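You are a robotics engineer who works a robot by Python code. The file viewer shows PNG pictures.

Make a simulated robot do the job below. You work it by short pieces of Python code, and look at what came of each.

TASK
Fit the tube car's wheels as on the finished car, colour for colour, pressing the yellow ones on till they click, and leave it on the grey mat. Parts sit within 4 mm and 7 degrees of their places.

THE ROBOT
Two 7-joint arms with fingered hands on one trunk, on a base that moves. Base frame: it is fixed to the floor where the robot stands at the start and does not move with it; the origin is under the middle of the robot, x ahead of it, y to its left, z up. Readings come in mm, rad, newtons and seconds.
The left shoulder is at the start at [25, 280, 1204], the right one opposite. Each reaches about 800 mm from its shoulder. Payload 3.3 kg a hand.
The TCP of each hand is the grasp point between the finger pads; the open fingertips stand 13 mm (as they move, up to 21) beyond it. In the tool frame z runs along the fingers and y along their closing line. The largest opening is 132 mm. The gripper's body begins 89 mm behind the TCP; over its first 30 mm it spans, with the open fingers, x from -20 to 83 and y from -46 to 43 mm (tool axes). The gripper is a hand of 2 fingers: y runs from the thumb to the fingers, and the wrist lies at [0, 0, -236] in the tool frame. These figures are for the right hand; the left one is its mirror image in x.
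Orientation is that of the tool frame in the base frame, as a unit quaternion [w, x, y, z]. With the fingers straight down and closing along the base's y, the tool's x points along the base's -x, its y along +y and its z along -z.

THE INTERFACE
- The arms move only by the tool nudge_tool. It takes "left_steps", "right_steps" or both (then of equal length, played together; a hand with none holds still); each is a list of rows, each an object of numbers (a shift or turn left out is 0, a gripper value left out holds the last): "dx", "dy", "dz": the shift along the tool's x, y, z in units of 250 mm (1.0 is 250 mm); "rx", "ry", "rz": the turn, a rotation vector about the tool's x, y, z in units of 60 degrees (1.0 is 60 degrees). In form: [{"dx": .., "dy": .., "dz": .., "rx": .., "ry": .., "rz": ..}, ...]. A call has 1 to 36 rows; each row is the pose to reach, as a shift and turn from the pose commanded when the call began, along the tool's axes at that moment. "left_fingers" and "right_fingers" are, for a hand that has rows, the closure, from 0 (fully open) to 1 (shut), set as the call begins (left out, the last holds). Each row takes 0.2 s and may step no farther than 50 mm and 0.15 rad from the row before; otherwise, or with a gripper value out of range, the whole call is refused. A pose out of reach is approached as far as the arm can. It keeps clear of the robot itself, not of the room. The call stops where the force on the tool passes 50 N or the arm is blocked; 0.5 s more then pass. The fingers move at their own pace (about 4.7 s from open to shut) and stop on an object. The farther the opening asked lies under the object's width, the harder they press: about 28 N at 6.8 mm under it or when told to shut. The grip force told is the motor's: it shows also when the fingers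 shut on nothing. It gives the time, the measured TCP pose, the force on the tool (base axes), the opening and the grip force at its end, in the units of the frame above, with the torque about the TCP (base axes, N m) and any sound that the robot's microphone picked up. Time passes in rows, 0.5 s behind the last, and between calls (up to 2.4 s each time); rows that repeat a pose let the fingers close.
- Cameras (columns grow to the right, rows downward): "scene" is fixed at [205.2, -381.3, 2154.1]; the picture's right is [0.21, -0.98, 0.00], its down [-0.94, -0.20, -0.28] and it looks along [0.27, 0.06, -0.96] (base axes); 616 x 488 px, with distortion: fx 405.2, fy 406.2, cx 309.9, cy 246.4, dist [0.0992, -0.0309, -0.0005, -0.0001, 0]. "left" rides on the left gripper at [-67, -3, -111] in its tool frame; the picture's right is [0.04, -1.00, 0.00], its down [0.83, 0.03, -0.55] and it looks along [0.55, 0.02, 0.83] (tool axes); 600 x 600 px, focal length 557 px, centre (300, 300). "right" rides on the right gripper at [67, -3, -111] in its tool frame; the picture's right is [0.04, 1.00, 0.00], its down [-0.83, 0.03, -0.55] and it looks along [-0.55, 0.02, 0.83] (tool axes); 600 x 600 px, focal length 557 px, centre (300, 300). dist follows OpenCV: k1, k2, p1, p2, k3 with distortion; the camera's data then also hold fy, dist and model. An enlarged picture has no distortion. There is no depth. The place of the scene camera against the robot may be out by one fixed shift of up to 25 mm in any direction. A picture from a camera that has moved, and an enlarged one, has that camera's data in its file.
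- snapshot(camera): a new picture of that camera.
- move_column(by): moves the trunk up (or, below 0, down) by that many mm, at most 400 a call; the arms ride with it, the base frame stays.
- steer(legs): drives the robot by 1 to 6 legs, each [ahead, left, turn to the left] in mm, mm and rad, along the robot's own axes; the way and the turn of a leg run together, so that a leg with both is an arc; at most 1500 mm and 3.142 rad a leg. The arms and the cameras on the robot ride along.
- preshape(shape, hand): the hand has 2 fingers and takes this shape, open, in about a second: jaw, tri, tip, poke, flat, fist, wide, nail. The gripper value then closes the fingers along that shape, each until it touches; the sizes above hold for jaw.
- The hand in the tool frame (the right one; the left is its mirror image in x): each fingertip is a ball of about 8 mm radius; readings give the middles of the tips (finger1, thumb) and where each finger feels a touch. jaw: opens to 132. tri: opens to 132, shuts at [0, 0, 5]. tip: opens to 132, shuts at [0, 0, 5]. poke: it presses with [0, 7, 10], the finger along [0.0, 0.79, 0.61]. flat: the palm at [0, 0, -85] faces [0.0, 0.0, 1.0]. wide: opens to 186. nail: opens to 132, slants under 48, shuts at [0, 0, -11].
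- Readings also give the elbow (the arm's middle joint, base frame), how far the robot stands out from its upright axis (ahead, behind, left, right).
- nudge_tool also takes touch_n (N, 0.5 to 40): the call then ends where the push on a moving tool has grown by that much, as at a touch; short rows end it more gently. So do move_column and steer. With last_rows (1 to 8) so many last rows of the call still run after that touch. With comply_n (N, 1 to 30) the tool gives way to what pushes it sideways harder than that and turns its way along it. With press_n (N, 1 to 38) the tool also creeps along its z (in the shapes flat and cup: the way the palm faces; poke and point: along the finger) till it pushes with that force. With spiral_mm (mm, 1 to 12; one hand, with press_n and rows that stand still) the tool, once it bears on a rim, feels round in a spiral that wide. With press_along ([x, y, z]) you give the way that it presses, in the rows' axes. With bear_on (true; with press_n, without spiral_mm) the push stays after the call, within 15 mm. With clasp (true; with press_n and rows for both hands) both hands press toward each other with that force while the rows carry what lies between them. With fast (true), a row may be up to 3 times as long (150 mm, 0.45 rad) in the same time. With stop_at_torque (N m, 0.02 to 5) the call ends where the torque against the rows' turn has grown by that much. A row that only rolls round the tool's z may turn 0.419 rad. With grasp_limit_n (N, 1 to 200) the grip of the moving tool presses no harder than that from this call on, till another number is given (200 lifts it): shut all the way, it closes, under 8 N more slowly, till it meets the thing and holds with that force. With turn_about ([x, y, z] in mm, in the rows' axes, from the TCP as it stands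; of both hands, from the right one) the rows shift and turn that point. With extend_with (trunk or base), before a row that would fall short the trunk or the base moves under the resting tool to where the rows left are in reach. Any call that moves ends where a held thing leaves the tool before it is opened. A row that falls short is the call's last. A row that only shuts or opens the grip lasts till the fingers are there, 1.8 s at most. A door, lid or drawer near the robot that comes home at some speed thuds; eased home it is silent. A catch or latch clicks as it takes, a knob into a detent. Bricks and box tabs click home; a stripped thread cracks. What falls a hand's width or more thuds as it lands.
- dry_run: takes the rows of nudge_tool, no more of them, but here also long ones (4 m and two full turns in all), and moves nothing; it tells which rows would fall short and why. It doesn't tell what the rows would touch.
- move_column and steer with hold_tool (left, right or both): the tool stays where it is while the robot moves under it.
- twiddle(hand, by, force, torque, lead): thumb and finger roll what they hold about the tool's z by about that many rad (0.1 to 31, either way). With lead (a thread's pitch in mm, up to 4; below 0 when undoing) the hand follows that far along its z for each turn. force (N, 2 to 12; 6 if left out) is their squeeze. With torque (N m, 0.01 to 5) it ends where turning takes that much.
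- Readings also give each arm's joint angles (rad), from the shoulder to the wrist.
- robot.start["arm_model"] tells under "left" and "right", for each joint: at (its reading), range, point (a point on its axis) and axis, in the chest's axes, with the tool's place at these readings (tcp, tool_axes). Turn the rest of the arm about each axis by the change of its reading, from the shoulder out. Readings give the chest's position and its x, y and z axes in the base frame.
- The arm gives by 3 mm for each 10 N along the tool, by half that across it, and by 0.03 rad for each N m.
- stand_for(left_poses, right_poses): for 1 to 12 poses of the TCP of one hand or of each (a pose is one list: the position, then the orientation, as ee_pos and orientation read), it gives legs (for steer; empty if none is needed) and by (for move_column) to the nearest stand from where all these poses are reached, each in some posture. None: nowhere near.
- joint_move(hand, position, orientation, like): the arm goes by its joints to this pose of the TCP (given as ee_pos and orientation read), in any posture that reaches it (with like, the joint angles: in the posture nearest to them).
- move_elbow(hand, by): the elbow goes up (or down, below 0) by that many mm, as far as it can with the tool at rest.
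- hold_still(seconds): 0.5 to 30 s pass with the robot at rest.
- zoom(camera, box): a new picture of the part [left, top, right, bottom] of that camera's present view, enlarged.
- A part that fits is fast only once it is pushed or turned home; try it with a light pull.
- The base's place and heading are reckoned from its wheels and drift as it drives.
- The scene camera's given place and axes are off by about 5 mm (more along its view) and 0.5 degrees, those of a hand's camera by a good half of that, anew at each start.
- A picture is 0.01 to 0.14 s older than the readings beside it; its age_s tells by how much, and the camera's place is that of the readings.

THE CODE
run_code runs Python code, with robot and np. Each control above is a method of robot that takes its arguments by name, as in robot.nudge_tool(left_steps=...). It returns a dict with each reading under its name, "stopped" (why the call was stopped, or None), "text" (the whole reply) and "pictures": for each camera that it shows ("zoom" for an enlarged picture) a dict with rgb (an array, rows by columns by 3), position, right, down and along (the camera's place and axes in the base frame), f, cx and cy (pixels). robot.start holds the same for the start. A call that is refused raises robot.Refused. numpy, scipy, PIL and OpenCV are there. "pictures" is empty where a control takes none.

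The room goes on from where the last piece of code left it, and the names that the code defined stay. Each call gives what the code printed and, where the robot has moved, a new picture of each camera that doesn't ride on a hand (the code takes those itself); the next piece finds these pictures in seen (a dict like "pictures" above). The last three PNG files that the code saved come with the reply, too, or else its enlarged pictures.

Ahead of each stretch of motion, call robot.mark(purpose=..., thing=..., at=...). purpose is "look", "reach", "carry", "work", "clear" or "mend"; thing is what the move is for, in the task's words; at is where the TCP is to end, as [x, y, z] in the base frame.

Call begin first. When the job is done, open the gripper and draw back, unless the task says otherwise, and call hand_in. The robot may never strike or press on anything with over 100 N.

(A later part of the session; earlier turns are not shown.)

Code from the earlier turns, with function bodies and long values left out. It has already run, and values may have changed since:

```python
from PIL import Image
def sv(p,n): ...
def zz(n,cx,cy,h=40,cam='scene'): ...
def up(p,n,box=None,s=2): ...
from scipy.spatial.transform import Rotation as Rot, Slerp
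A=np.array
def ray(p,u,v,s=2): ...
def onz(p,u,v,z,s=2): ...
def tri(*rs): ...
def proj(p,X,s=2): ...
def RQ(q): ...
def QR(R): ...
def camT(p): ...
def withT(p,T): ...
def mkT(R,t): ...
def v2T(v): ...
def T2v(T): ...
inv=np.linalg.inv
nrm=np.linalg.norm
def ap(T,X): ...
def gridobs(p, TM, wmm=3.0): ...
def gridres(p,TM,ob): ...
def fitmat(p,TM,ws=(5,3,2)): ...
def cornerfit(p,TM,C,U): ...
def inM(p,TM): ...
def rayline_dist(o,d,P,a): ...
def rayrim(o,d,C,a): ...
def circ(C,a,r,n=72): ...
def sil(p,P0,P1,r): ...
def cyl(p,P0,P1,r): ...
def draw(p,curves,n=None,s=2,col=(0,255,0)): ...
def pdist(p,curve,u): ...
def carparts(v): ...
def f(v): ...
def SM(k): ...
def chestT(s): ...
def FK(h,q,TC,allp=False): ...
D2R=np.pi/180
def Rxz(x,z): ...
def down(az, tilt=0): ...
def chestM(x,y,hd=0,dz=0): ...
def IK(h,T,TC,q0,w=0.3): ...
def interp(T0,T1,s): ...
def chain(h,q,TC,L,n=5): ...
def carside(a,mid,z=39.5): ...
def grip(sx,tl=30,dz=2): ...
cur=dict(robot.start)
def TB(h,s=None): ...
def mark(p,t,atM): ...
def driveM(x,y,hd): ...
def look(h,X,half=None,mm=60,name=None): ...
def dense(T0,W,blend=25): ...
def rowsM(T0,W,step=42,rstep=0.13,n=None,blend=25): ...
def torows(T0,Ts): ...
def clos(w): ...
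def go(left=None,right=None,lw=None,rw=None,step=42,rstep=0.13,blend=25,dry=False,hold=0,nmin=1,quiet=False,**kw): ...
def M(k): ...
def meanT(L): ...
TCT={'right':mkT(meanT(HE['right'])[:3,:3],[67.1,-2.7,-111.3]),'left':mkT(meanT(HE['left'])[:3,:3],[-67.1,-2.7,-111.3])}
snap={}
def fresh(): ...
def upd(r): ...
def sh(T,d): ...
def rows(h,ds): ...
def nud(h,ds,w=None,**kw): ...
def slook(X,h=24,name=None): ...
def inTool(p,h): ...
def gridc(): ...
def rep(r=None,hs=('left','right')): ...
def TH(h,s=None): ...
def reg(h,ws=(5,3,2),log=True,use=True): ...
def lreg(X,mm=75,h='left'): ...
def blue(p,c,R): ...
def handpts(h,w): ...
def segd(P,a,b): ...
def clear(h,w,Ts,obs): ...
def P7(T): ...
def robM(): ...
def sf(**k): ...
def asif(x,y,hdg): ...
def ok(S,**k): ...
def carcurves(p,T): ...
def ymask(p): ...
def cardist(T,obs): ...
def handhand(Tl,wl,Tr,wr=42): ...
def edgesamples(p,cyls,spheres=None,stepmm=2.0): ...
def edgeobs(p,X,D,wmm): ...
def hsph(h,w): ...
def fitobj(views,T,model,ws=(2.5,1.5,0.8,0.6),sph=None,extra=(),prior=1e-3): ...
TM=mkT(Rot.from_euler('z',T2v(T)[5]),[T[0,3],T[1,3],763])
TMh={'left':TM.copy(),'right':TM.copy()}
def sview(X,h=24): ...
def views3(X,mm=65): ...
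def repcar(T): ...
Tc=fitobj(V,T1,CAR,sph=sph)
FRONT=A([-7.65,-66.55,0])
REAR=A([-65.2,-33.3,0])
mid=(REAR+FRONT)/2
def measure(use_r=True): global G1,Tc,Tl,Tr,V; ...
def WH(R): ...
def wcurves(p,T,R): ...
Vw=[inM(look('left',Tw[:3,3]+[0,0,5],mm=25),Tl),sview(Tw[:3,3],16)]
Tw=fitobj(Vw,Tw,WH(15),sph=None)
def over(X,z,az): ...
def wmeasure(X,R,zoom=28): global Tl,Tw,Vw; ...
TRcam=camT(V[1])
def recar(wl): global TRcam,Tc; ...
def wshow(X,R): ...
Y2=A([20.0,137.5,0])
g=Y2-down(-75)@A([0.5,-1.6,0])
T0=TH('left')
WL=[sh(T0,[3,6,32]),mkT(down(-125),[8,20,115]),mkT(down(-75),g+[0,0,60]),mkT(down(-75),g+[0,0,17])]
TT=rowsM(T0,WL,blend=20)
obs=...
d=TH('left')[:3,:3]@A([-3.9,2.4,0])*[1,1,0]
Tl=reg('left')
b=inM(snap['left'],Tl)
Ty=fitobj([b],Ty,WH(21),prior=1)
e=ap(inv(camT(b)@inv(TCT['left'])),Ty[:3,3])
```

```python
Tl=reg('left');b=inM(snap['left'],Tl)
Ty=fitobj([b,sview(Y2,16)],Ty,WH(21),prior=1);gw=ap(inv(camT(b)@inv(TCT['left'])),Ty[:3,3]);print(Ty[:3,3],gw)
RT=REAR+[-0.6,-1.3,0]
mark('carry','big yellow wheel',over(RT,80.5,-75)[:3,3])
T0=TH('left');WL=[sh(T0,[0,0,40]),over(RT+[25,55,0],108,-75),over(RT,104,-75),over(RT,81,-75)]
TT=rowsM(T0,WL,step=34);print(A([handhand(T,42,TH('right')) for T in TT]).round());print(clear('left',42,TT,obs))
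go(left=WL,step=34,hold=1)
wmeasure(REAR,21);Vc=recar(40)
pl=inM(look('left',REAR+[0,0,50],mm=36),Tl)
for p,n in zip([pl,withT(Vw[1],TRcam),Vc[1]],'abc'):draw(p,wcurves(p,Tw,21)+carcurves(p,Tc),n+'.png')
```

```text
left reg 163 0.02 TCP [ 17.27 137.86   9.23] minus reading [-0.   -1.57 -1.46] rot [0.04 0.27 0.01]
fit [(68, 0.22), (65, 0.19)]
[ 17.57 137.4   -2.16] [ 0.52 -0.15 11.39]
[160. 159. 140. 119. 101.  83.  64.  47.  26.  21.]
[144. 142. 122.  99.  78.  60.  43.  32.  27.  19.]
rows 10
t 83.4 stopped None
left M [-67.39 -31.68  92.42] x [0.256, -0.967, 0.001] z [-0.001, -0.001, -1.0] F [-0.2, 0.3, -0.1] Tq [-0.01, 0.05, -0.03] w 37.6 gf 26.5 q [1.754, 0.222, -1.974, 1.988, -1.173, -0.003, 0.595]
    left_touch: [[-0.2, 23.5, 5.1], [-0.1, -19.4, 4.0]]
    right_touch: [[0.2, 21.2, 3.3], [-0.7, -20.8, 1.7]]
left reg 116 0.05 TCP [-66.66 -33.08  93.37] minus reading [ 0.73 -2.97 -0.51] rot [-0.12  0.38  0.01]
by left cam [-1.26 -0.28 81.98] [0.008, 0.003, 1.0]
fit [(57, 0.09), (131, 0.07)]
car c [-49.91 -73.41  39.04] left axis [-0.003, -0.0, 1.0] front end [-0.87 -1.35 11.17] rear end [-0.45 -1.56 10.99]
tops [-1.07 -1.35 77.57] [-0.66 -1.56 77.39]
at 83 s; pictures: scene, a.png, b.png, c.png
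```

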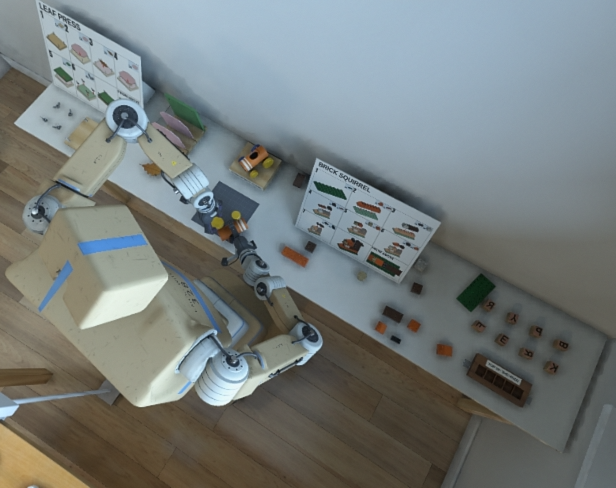

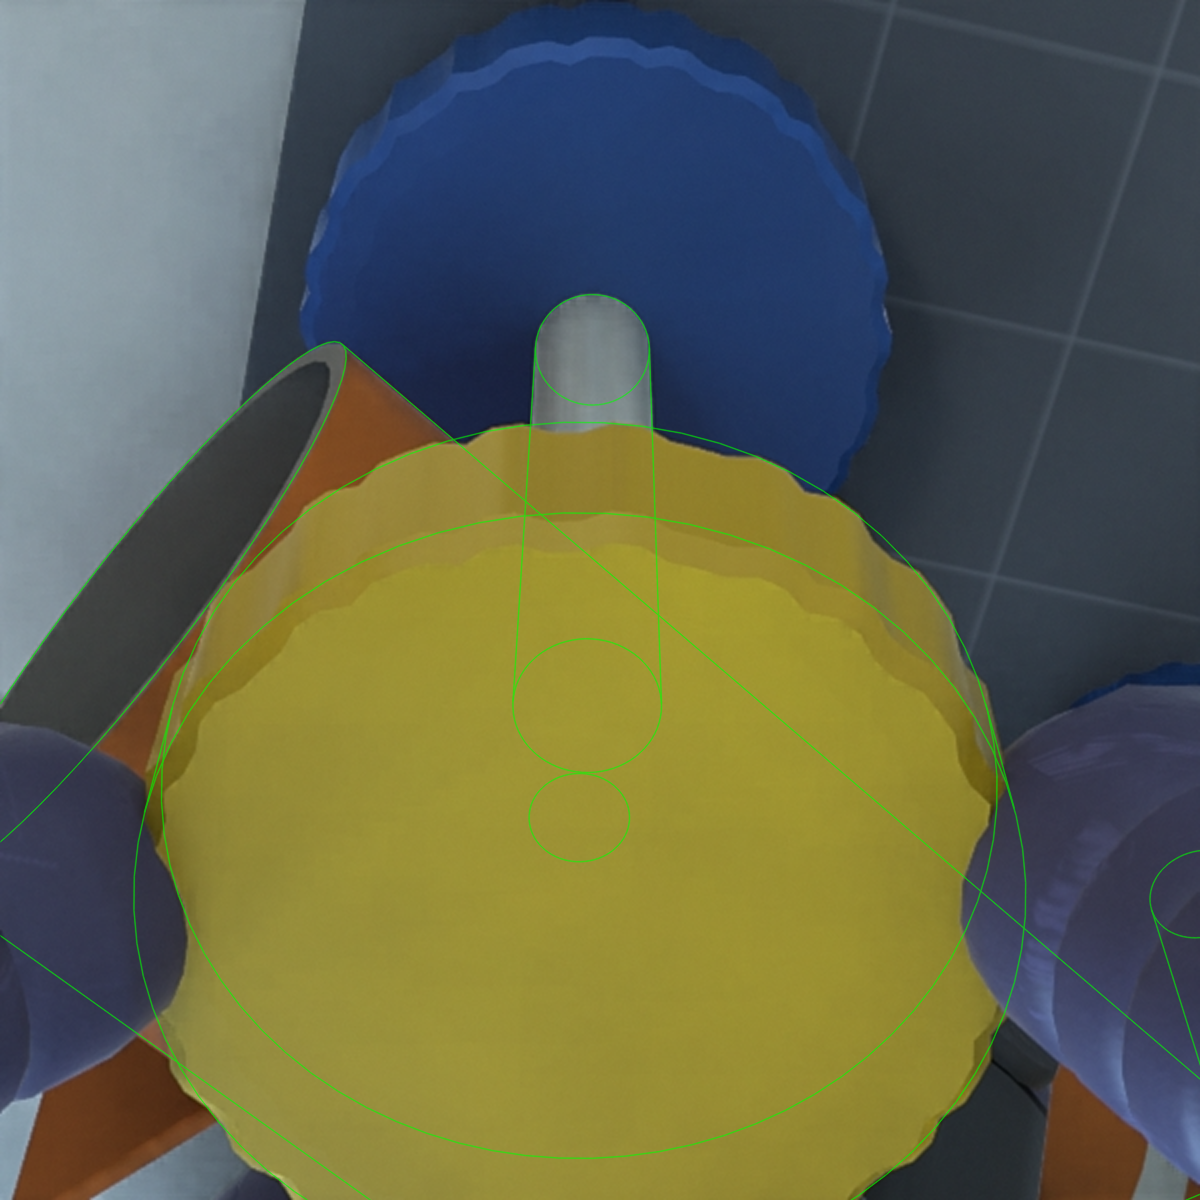

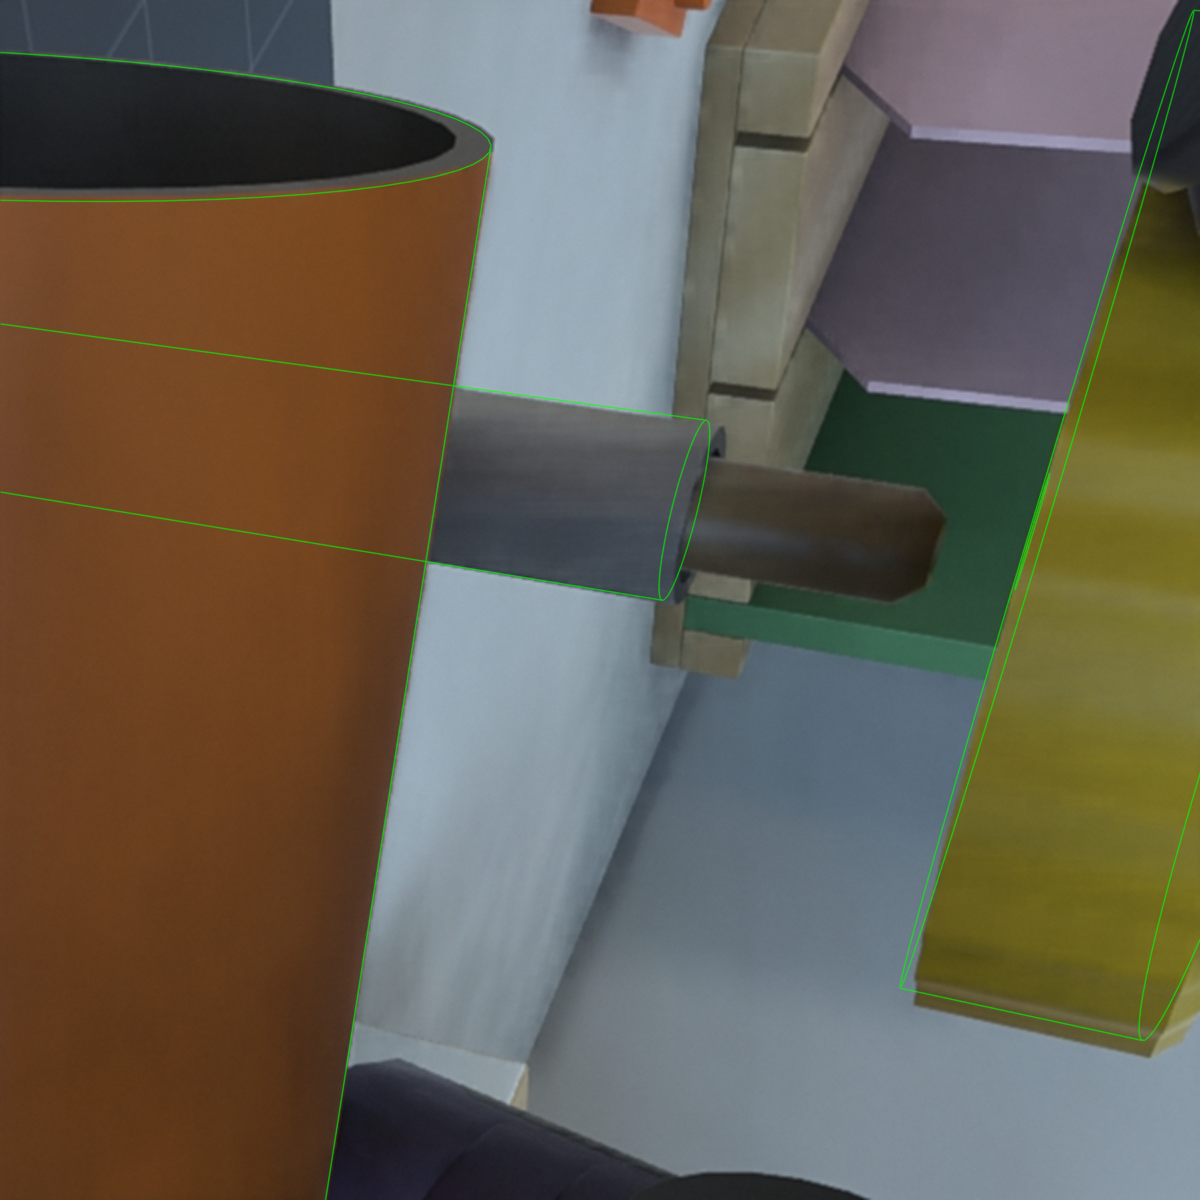

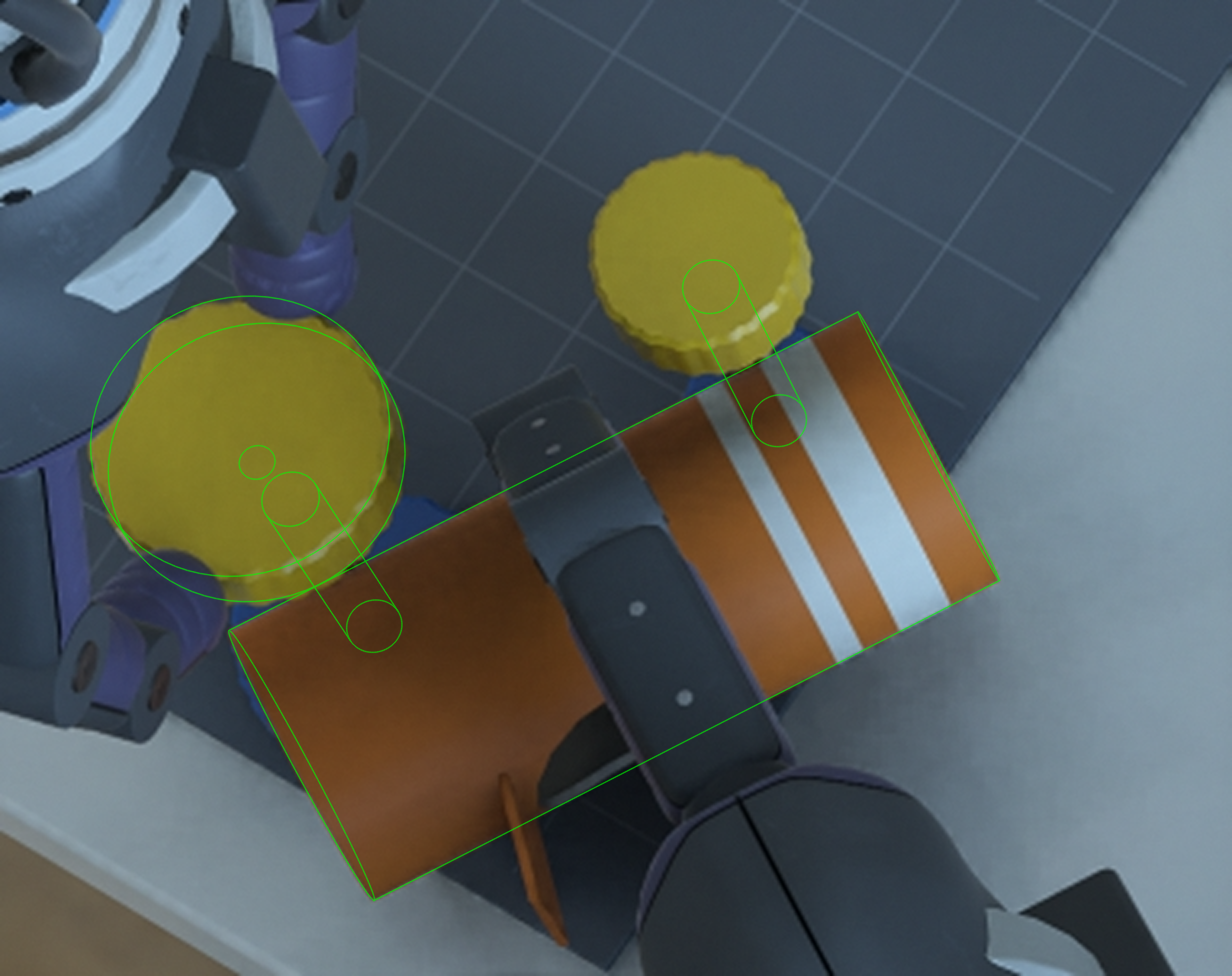

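```python
r=nud('left',[[0.65,-0.7,-2.8]]*2)
wmeasure(REAR,21)
e=(REAR+[-0.55,-1.15,0]-(Tw[:3,3]+[0,-0.2,0]))*[1,1,0];print('err',e)
if nrm(e)<0.9:
    mark('work','press the big yellow wheel onto the rear axle',over(RT,69,-75)[:3,3])
    D=Tw[2,3]-66.8
    r=nud('left',[e*0.7+[0,0,-z] for z in np.linspace(1,D,12)],touch_n=7)
    wshow(REAR,21)
```

```text
t 84.2 stopped None
left M [-65.63 -34.85  91.29] x [0.257, -0.966, 0.001] z [-0.002, -0.002, -1.0] F [-0.5, 0.6, -0.6] Tq [-0.03, -0.02, 0.03] w 37.6 gf 25.7 q [1.747, 0.216, -1.977, 1.976, -1.169, -0.007, 0.586]
    left_touch: [[0.1, 23.3, 4.8], [-0.8, -18.5, 4.2]]
    right_touch: [[-0.1, 21.1, 3.3], [0.4, -20.6, 1.6]]
left reg 112 0.04 TCP [-65.61 -33.91  90.62] minus reading [ 0.75 -2.02 -1.17] rot [-0.06  0.33 -0.08]
by left cam [-0.21 -1.11 79.23] [0.008, 0.003, 1.0]
err [-0.34  0.16 -0.  ]
t 86.9 stopped None
left M [-66.19 -34.49  80.86] x [0.257, -0.966, 0.002] z [-0.002, -0.002, -1.0] F [1.5, 0.0, 4.6] Tq [0.04, 0.05, 0.01] w 37.6 gf 25.3 q [1.719, 0.211, -1.991, 1.96, -1.161, -0.033, 0.576]
    left_touch: [[0.0, 23.3, 5.6], [-0.2, -18.5, 3.9]]
    right_touch: [[-0.1, 20.8, 3.2], [0.6, -21.6, 1.8]]
    heard: snap
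left reg 105 0.05 TCP [-66.38 -33.88  80.19] minus reading [ 0.57 -1.41 -1.84] rot [-0.04  0.29 -0.04]
by left cam [-0.97 -1.08 68.8 ] [0.007, 0.003, 1.0]
at 87 s; pictures: scene, a.png, c.png, b.png
```

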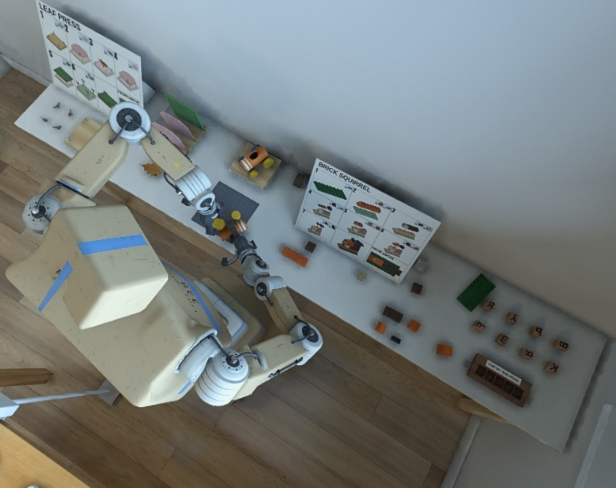

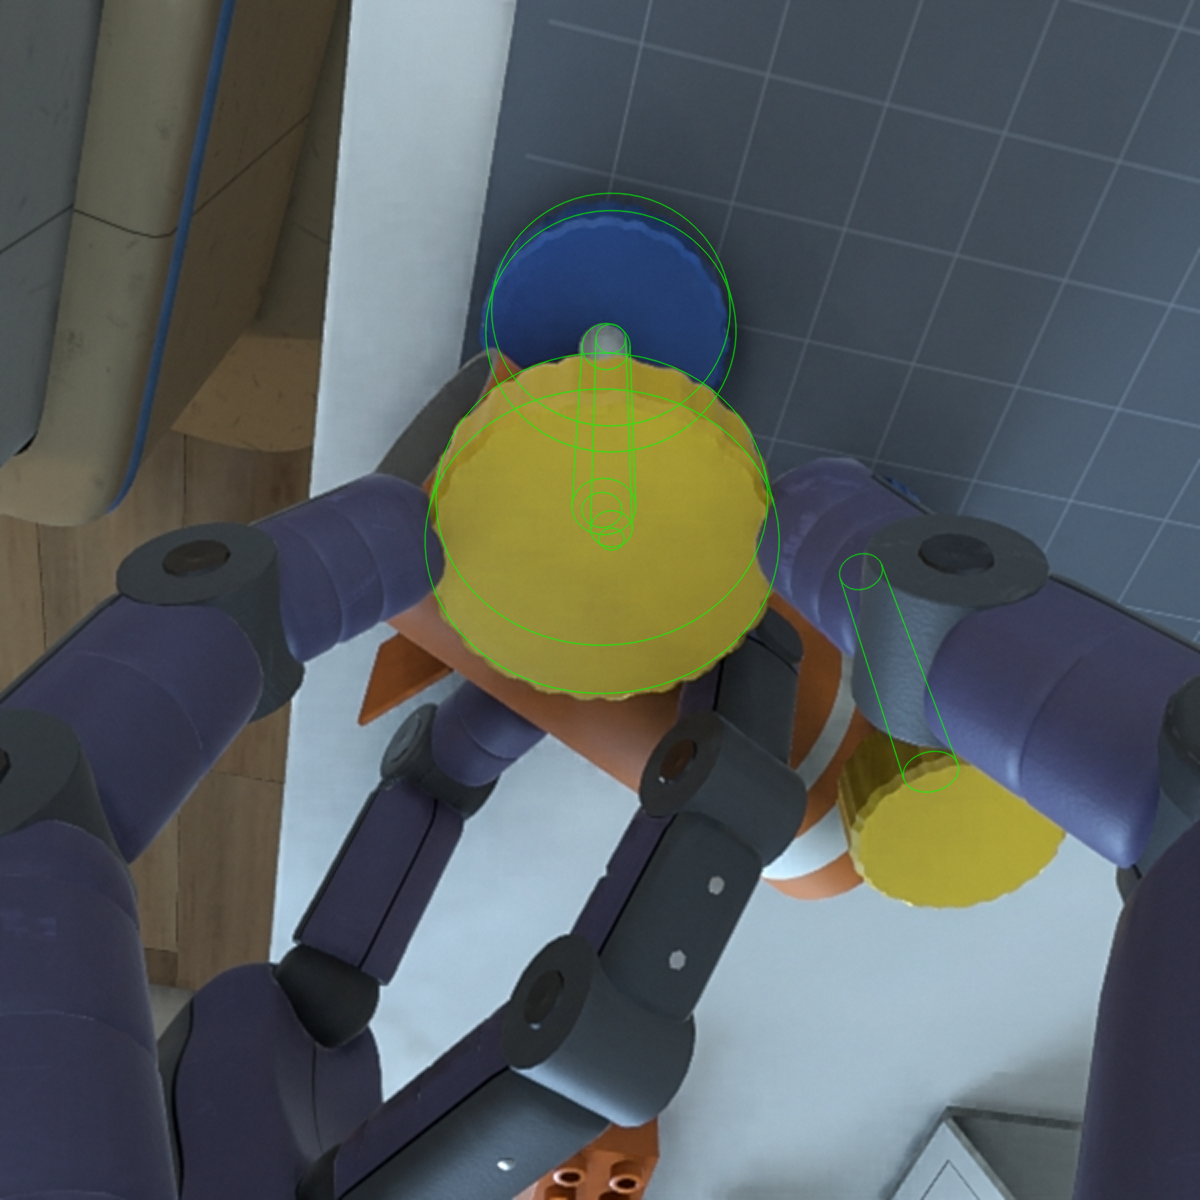

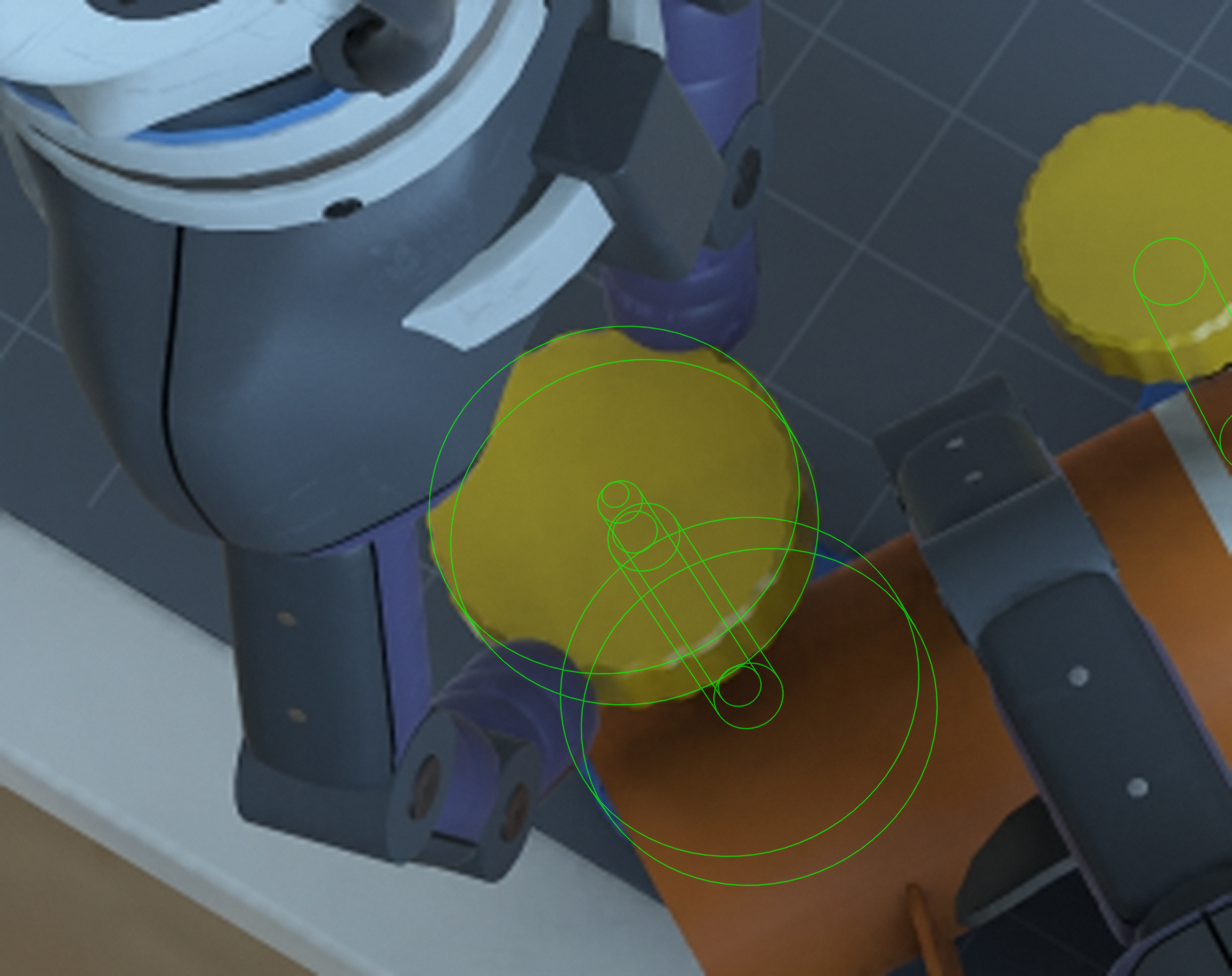

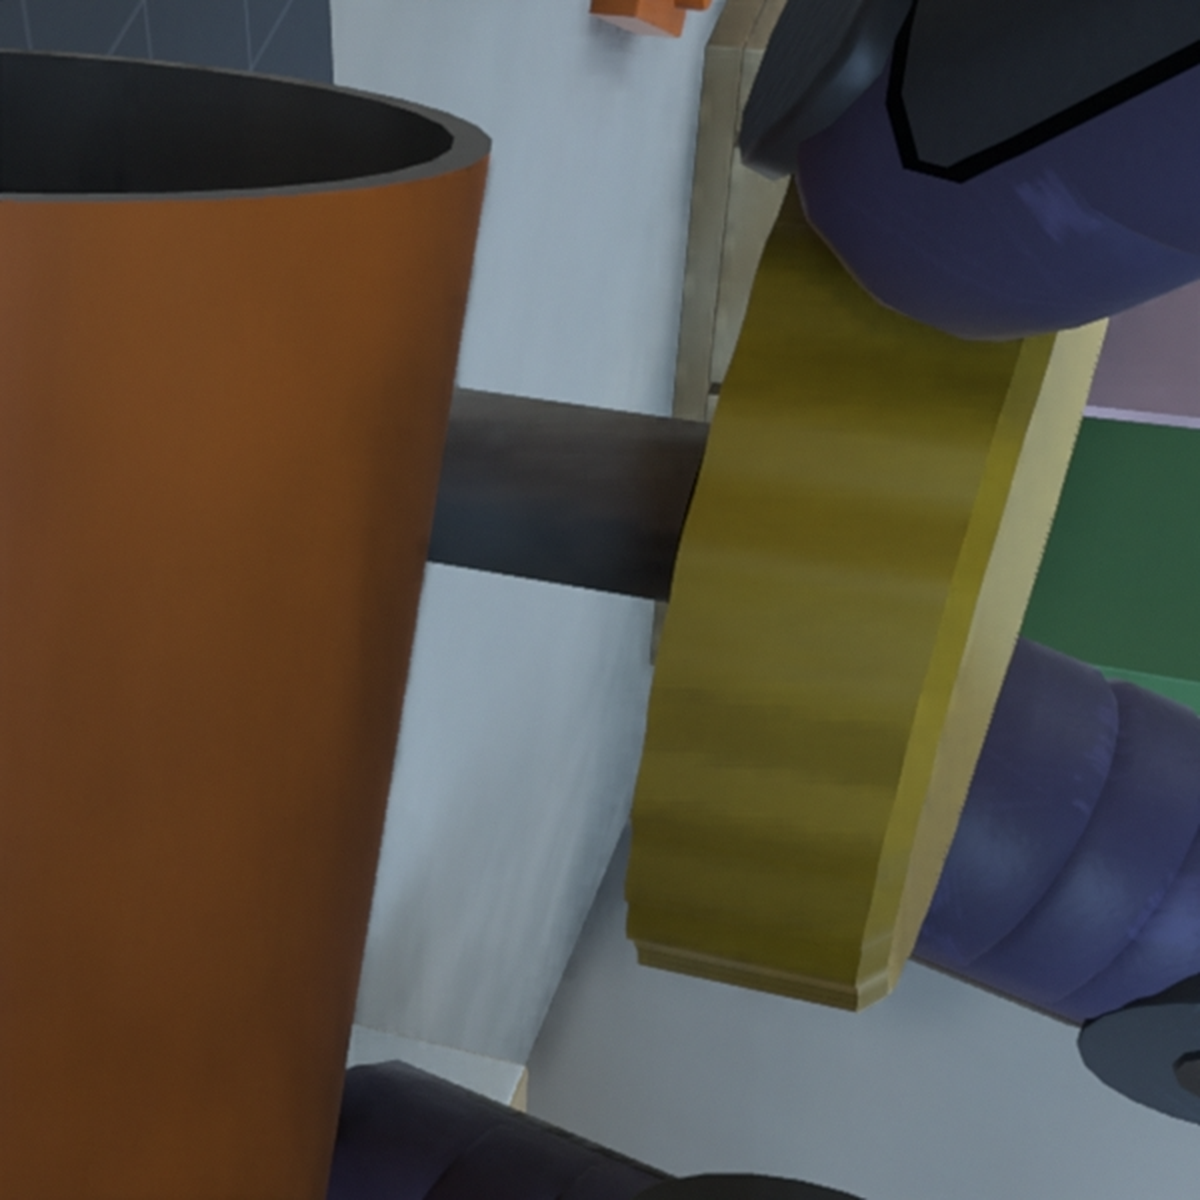

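```python
im1=Vw[1]['rgb']
r=nud('left',[[0,0,z] for z in (1.5,3,3.7,3.7,3.7)])
wshow(REAR,21);im2=Vw[1]['rgb']
Image.fromarray(np.concatenate([im1,im2],1).astype('uint8')).save('b.png')
Vc=recar(40)
# plan the final placing
G1=inv(Tc)@TH('right')
def carup(x,y,az,dz=0):
    pit=np.arcsin(6/66);R=Rot.from_euler('z',az*D2R)*Rot.from_euler('y',pit)
    return mkT(R,A([x,y,18+dz])+R.apply([0,0,25.45]))
for x,y,az in((-10,-15,-10),(-10,-15,10),(-10,-15,-30),(0,0,0)):
    Tf=carup(x,y,az)@G1;print(x,y,az,Tf[:3,2],nrm(T2v(inv(TH('right'))@Tf)[3:])/D2R)
    go(left=[sh(TH('left'),[0,0,40]),mkT(down(-75),[-50,230,170])],right=[sh(TH('right'),[0,0,40]),sh(Tf,[0,0,35]),Tf],dry=True)
```

```text
t 87.9 stopped None
left M [-66.25 -32.94  80.07] x [0.257, -0.967, 0.002] z [-0.003, -0.002, -1.0] F [0.3, 0.8, -1.4] Tq [-0.01, 0.01, 0.0] w 37.5 gf 25.7 q [1.723, 0.213, -1.99, 1.962, -1.162, -0.03, 0.576]
    left_mean force: [0.19, -0.39, -1.66]
    left_touch: [[0.0, 22.9, 5.7], [-0.2, -18.5, 4.0]]
    right_mean force: [0.38, 0.85, 1.83]
    right_touch: [[-0.1, 20.5, 2.3], [-0.4, -20.9, 2.1]]
left reg 104 0.06 TCP [-66.01 -33.5   81.52] minus reading [ 0.81 -1.97 -0.39] rot [-0.14  0.39 -0.04]
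by left cam [-0.63 -0.72 70.13] [0.009, 0.005, 1.0]
fit [(62, 0.09), (121, 0.06)]
car c [-49.96 -73.47  39.34] left axis [-0.002, -0.011, 1.0] front end [-0.95 -1.04 11.49] rear end [-0.58 -1.34 11.73]
tops [-1.1  -1.77 77.89] [-0.73 -2.07 78.13]
-10 -15 -10 [-0.17 -0.46 -0.87] 93.34032195171775
16 right hand would fall short: row 8, 9, 10, 11, 12, 13, 14, 15, 16 (row 8: the arm would meet the robot's body; short by 2.0 mm and 0.052 rad; no clear posture reaches the last pose from here; it does with the base 0.0 mm ahead and 450.0 to the left; with extend_with the robot looks for a place from which the rows are in reach)
left fingertips at the last pose, as now bent (base frame): [[669.0, 267.0, 930.0], [720.0, 263.0, 931.0]]
right fingertips at the last pose, as now bent (base frame): [[658.0, 35.0, 788.0], [638.0, -5.0, 814.0]]
-10 -15 10 [ 0.   -0.49 -0.87] 99.08416188298226
17 right hand would fall short: row 9, 10, 11, 12, 13, 14, 15, 16, 17 (row 9: the arm would meet the robot's body; short by 4.0 mm and 0.105 rad; no clear posture reaches the last pose from here; it does with the base 0.0 mm ahead and 300.0 to the left and the trunk moved by -300.0; with extend_with the robot looks for a place from which the rows are in reach)
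left fingertips at the last pose, as now bent (base frame): [[669.0, 267.0, 930.0], [720.0, 263.0, 931.0]]
right fingertips at the last pose, as now bent (base frame): [[653.0, 38.0, 788.0], [647.0, -7.0, 814.0]]
-10 -15 -30 [-0.31 -0.37 -0.87] 90.71912500408082
16 right hand would fall short: row 9, 10, 11, 12, 13, 14, 15, 16 (row 9: the arm would meet the robot's body; short by 7.0 mm and 0.175 rad; no clear posture reaches the last pose from here; it does with the base 0.0 mm ahead and 450.0 to the left; with extend_with the robot looks for a place from which the rows are in reach)
left fingertips at the last pose, as now bent (base frame): [[669.0, 267.0, 930.0], [720.0, 263.0, 931.0]]
right fingertips at the last pose, as now bent (base frame): [[662.0, 30.0, 788.0], [629.0, -1.0, 814.0]]
0 0 0 [-0.08 -0.48 -0.87] 95.8514767640701
16 right hand would fall short: row 8, 9, 10, 11, 12, 13, 14, 15, 16 (row 8: the arm would meet the robot's body; short by 4.0 mm and 0.087 rad; no clear posture reaches the last pose from here; it does with the base 0.0 mm ahead and 450.0 to the left; with extend_with the robot looks for a place from which the rows are in reach)
left fingertips at the last pose, as now bent (base frame): [[669.0, 267.0, 930.0], [720.0, 263.0, 931.0]]
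right fingertips at the last pose, as now bent (base frame): [[670.0, 47.0, 788.0], [657.0, 4.0, 814.0]]
at 88 s; pictures: scene, a.png, c.png, b.png
```

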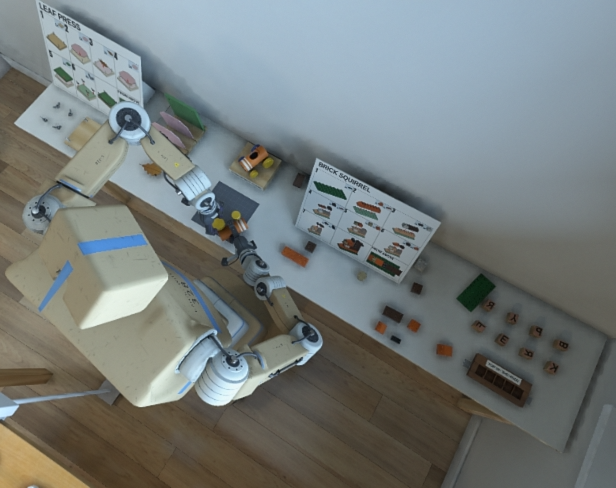

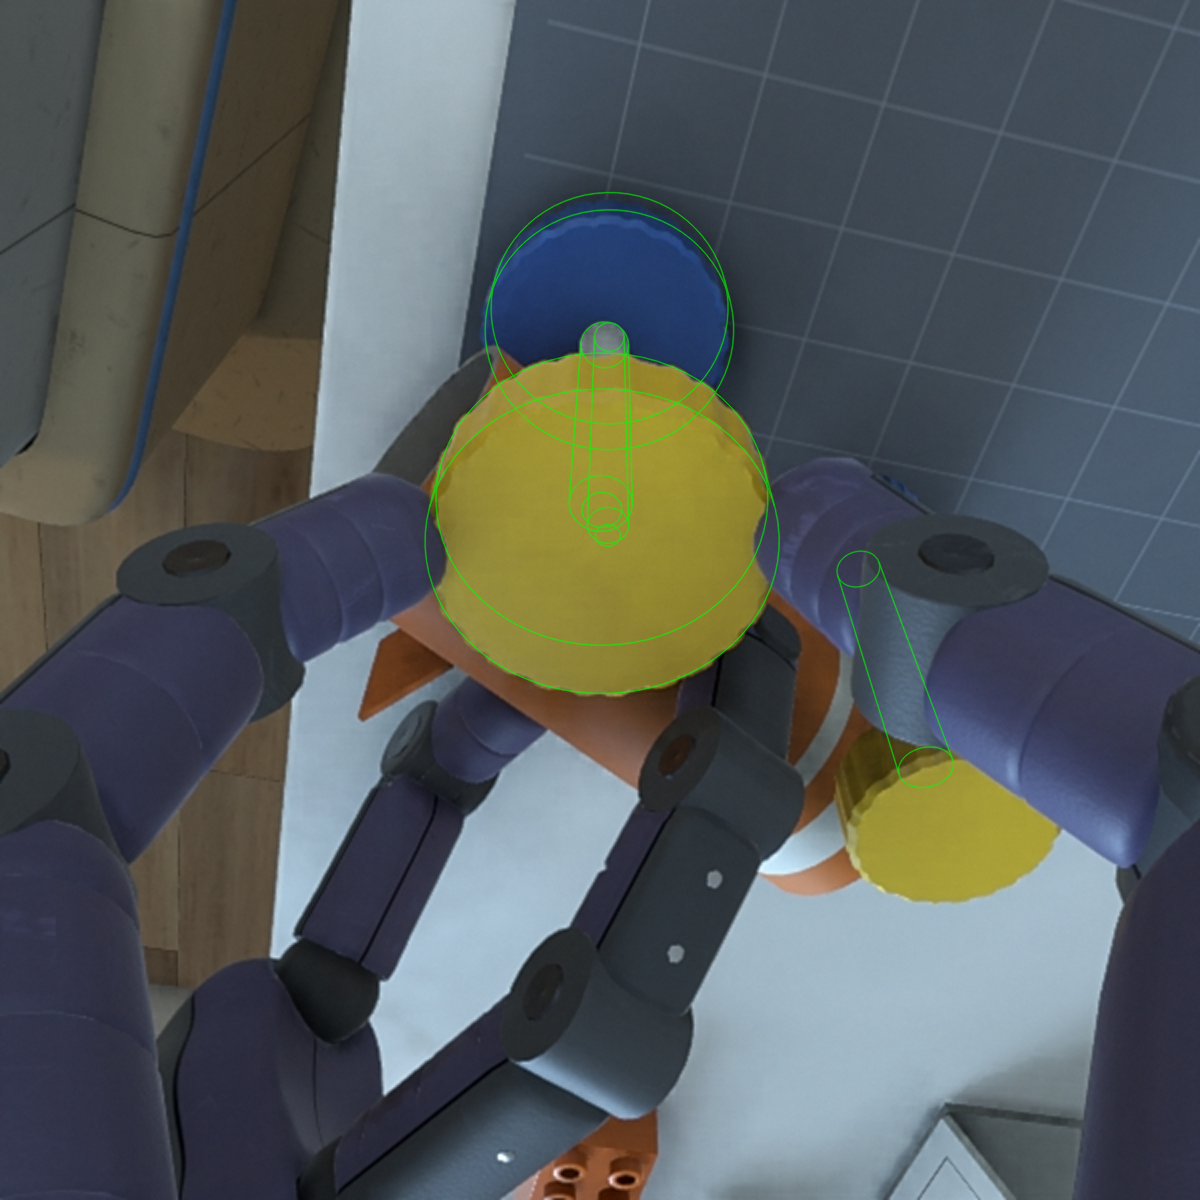

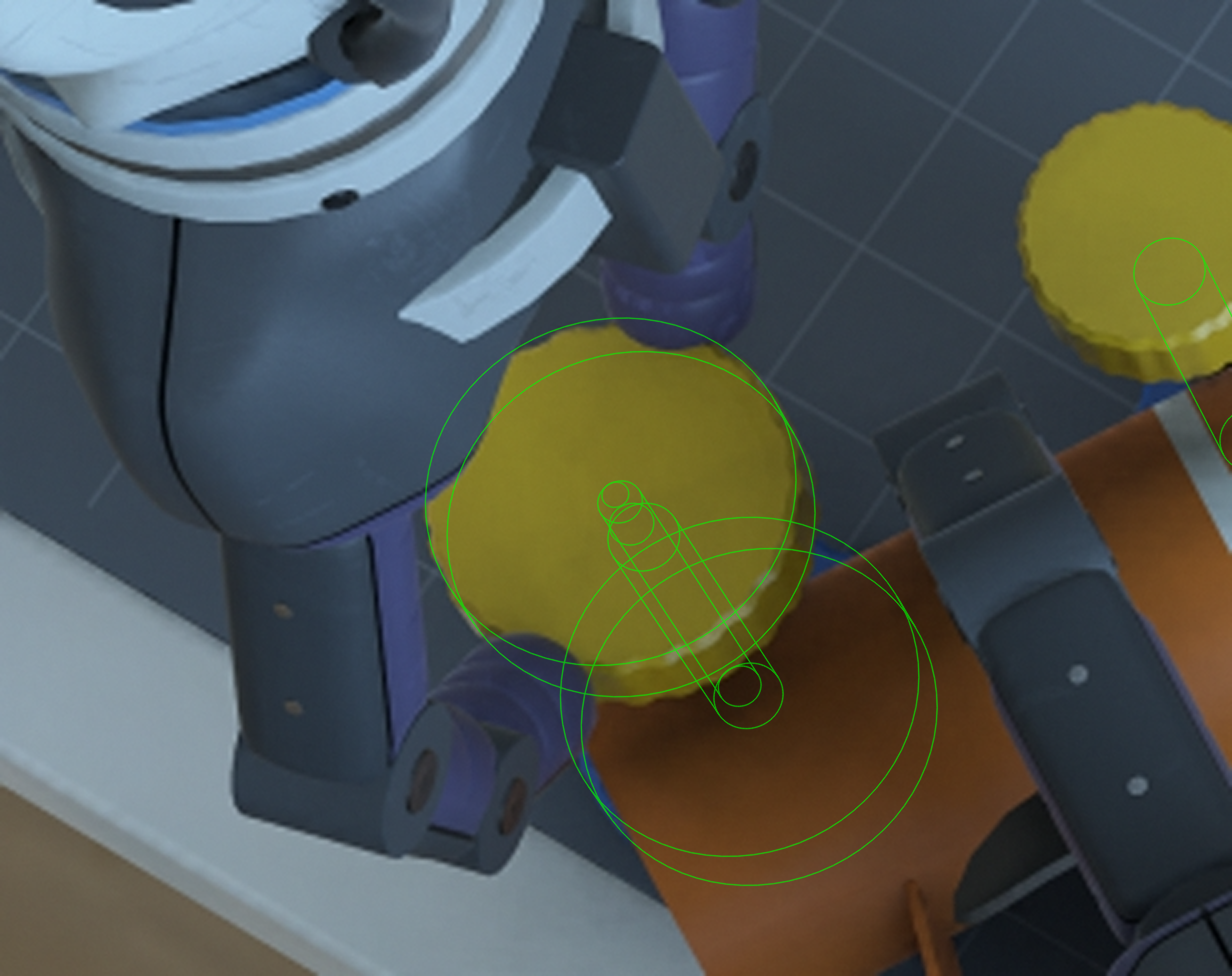

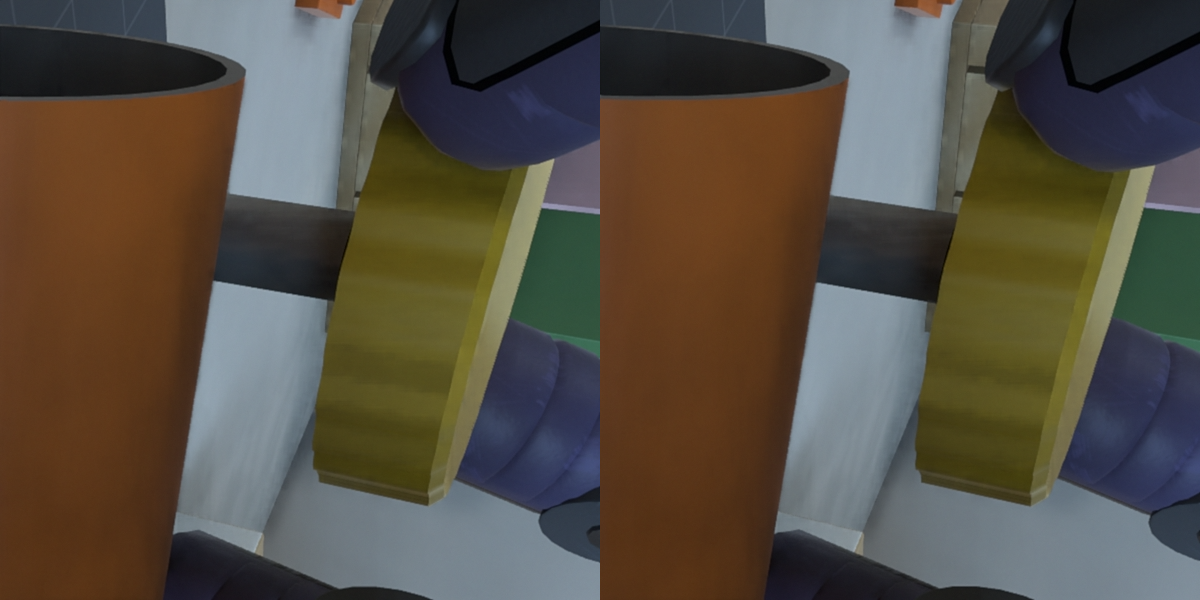

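```python
Tlift=sh(TH('right'),[0,0,45])
for az in(70,90):
  Tf=carup(-10,-15,az)@G1
  for stn in((-398,0,0),(-398,30,0),(-398,-20,10),(-398,10,10)):
    S=asif(*stn);print(az,stn,ok(S,right=[Tlift,interp(Tlift,sh(Tf,[0,0,35]),0.5),interp(Tlift,sh(Tf,[0,0,35]),0.75),sh(Tf,[0,0,35]),Tf,Tf@mkT(np.eye(3),[0,0,-90])]))
```

```text
70 (-398, 0, 0) False
70 (-398, 30, 0) False
70 (-398, -20, 10) False
70 (-398, 10, 10) False
90 (-398, 0, 0) False
90 (-398, 30, 0) False
90 (-398, -20, 10) False
90 (-398, 10, 10) False
at 88 s; pictures: scene
```

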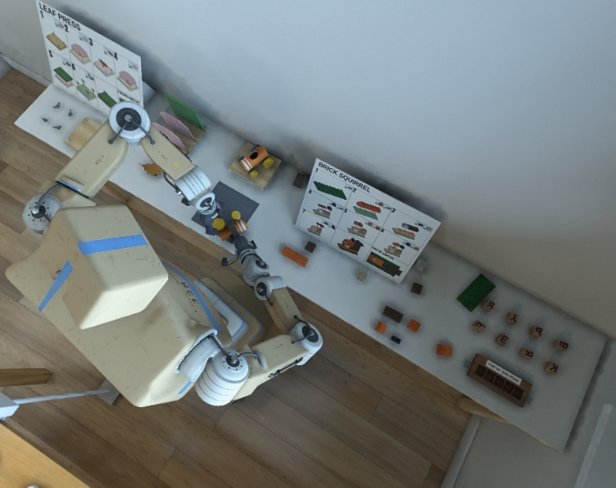

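```python
for az in(90,110):
  Tf=carup(5,-15,az)@G1
  for stn in((-398,30,0),(-398,60,0),(-398,90,0),(-398,30,10)):
    S=asif(*stn);print(az,stn,[ok(S,right=[T]) for T in [Tlift,interp(Tlift,sh(Tf,[0,0,35]),0.5),interp(Tlift,sh(Tf,[0,0,35]),0.75),sh(Tf,[0,0,35]),Tf,Tf@mkT(np.eye(3),[0,0,-90])]])
```

```text
90 (-398, 30, 0) [True, True, True, True, True, False]
90 (-398, 60, 0) [True, True, True, True, True, True]
90 (-398, 90, 0) [True, True, True, True, True, True]
90 (-398, 30, 10) [True, True, True, True, True, True]
110 (-398, 30, 0) [True, True, True, True, True, True]
110 (-398, 60, 0) [True, True, True, True, True, True]
110 (-398, 90, 0) [True, True, True, True, True, True]
110 (-398, 30, 10) [True, True, True, True, True, True]
at 88 s; pictures: scene
```

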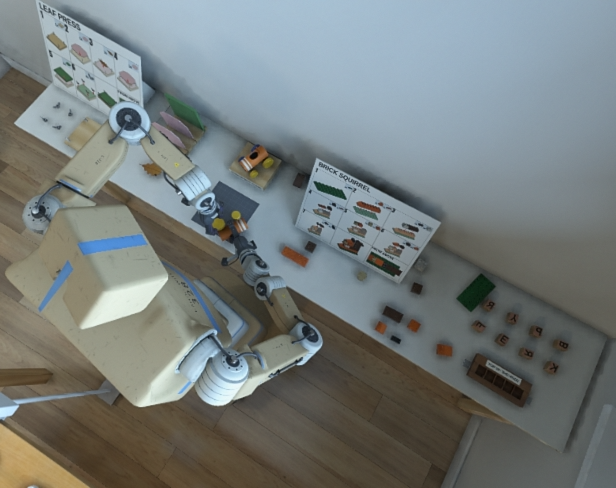

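```python
mark('clear','big yellow wheel',TH('left')[:3,3]+[0,35,92])
r=nud('left',[[0,0,0]],w=52)
assert cur['left_grip_width']>48
Tf=carup(8,-10,95)@G1
r=upd(robot.nudge_tool(left_steps=rows('left',[[0,0,8],[0,2,28],[0,10,52],[0,22,74],[0,32,88],[0,35,92]]),right_steps=rows('right',[[0,0,z] for z in(0,0,3,15,31,40)])));rep(r)
Tl=reg('left');up(look('left',mid+[0,-10,80],mm=75),'b.png')
mark('carry','tube car',Tf[:3,3])
def driveM(x,y,hd,**kw):
    rx,ry,rh=cur['robot x, y, heading'];g=ap(TM,[x,y,0]);gh=np.arctan2(TM[1,0],TM[0,0])+hd*D2R
    th=gh-rh;d=Rot.from_euler('z',-rh-th/2).apply([g[0]-rx,g[1]-ry,0])/np.sinc(th/2/np.pi)
    return upd(robot.steer(legs=[[float(d[0]),float(d[1]),float(th)]],**kw))
r=driveM(-398,58,0,hold_tool='right');rep(r);print(robM())
Tl=reg('left',ws=(8,5,3,2));draw(inM(snap['left'],Tl),gridc(),'a.png')
Tr=reg('right',ws=(6,4,2),use=False);draw(inM(snap['right'],Tr),gridc(),'c.png')
WR=[sh(Tf,[0,0,30]),sh(Tf,[0,0,9])]
go(right=WR+[Tf,Tf@mkT(np.eye(3),[0,0,-80])],dry=True)
```

```text
t 89.0 stopped None
left M [-65.19 -33.82  82.09] x [0.256, -0.967, 0.001] z [-0.0, -0.001, -1.0] F [-0.4, 0.0, 0.4] Tq [-0.04, -0.03, -0.03] w 53.4 gf 0.0 q [1.724, 0.215, -1.988, 1.965, -1.162, -0.03, 0.579]
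    left_mean force: [0.09, -0.04, -0.53]
    right_mean force: [0.29, 0.31, 1.63]
    right_touch: [[-0.5, 20.8, 2.6], [0.0, -20.9, 1.7]]
t 91.2 stopped None
left M [-63.36   1.05 174.1 ] x [0.255, -0.967, 0.003] z [-0.001, -0.003, -1.0] F [-0.7, 0.8, -1.1] Tq [0.0, -0.01, 0.04] w 52.1 gf 0.1 q [2.018, 0.365, -1.93, 2.171, -1.185, 0.213, 0.637]
right M [-47.78 -72.49  77.16] x [-0.87, 0.493, 0.003] z [0.433, 0.766, -0.475] F [0.3, -0.2, -0.7] Tq [-0.06, 0.03, -0.02] w 38.3 gf 11.9 q [0.724, 0.377, -1.44, 1.803, -0.23, -0.436, 0.836]
    right_touch: [[-0.3, 20.8, 2.8], [-0.4, -21.1, 2.4]]
left reg 246 0.04 TCP [-65.65   1.85 174.21] minus reading [-1.47 -1.17 -0.28] rot [-0.01  0.26  0.07]
t 95.2 stopped None
left M [-88.16 220.39 175.46] x [0.415, -0.91, 0.0] z [-0.001, -0.001, -1.0] F [0.3, 0.2, 0.0] Tq [0.04, 0.0, 0.02] w 52.1 gf 0.0 q [2.016, 0.365, -1.93, 2.169, -1.185, 0.211, 0.635]
right M [-47.84 -76.09  76.31] x [-0.868, 0.497, -0.0] z [0.437, 0.762, -0.477] F [0.9, -1.0, -1.3] Tq [-0.02, -0.02, 0.0] w 37.9 gf 11.6 q [0.571, 1.059, -1.347, 2.068, -0.087, -0.127, 0.815]
    right_touch: [[0.2, 21.2, 2.6], [-0.5, -20.8, 3.5]]
(array([-398.93,   60.21]), np.float64(-0.09301285380233072))
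left reg 343 0.05 TCP [-87.9  221.23 173.99] minus reading [-1.21 -0.33 -1.75] rot [-0.06  0.24  0.21]
right reg 60 0.13 TCP [-46.03 -73.57  76.16] minus reading [ 3.92  2.07 -1.48] rot [0.57 0.01 0.17]
24 every row is in reach
right fingertips at the last pose, as now bent (base frame): [[613.0, 44.0, 859.0], [658.0, 34.0, 886.0]]
at 95 s; pictures: scene, b.png, a.png, c.png
```

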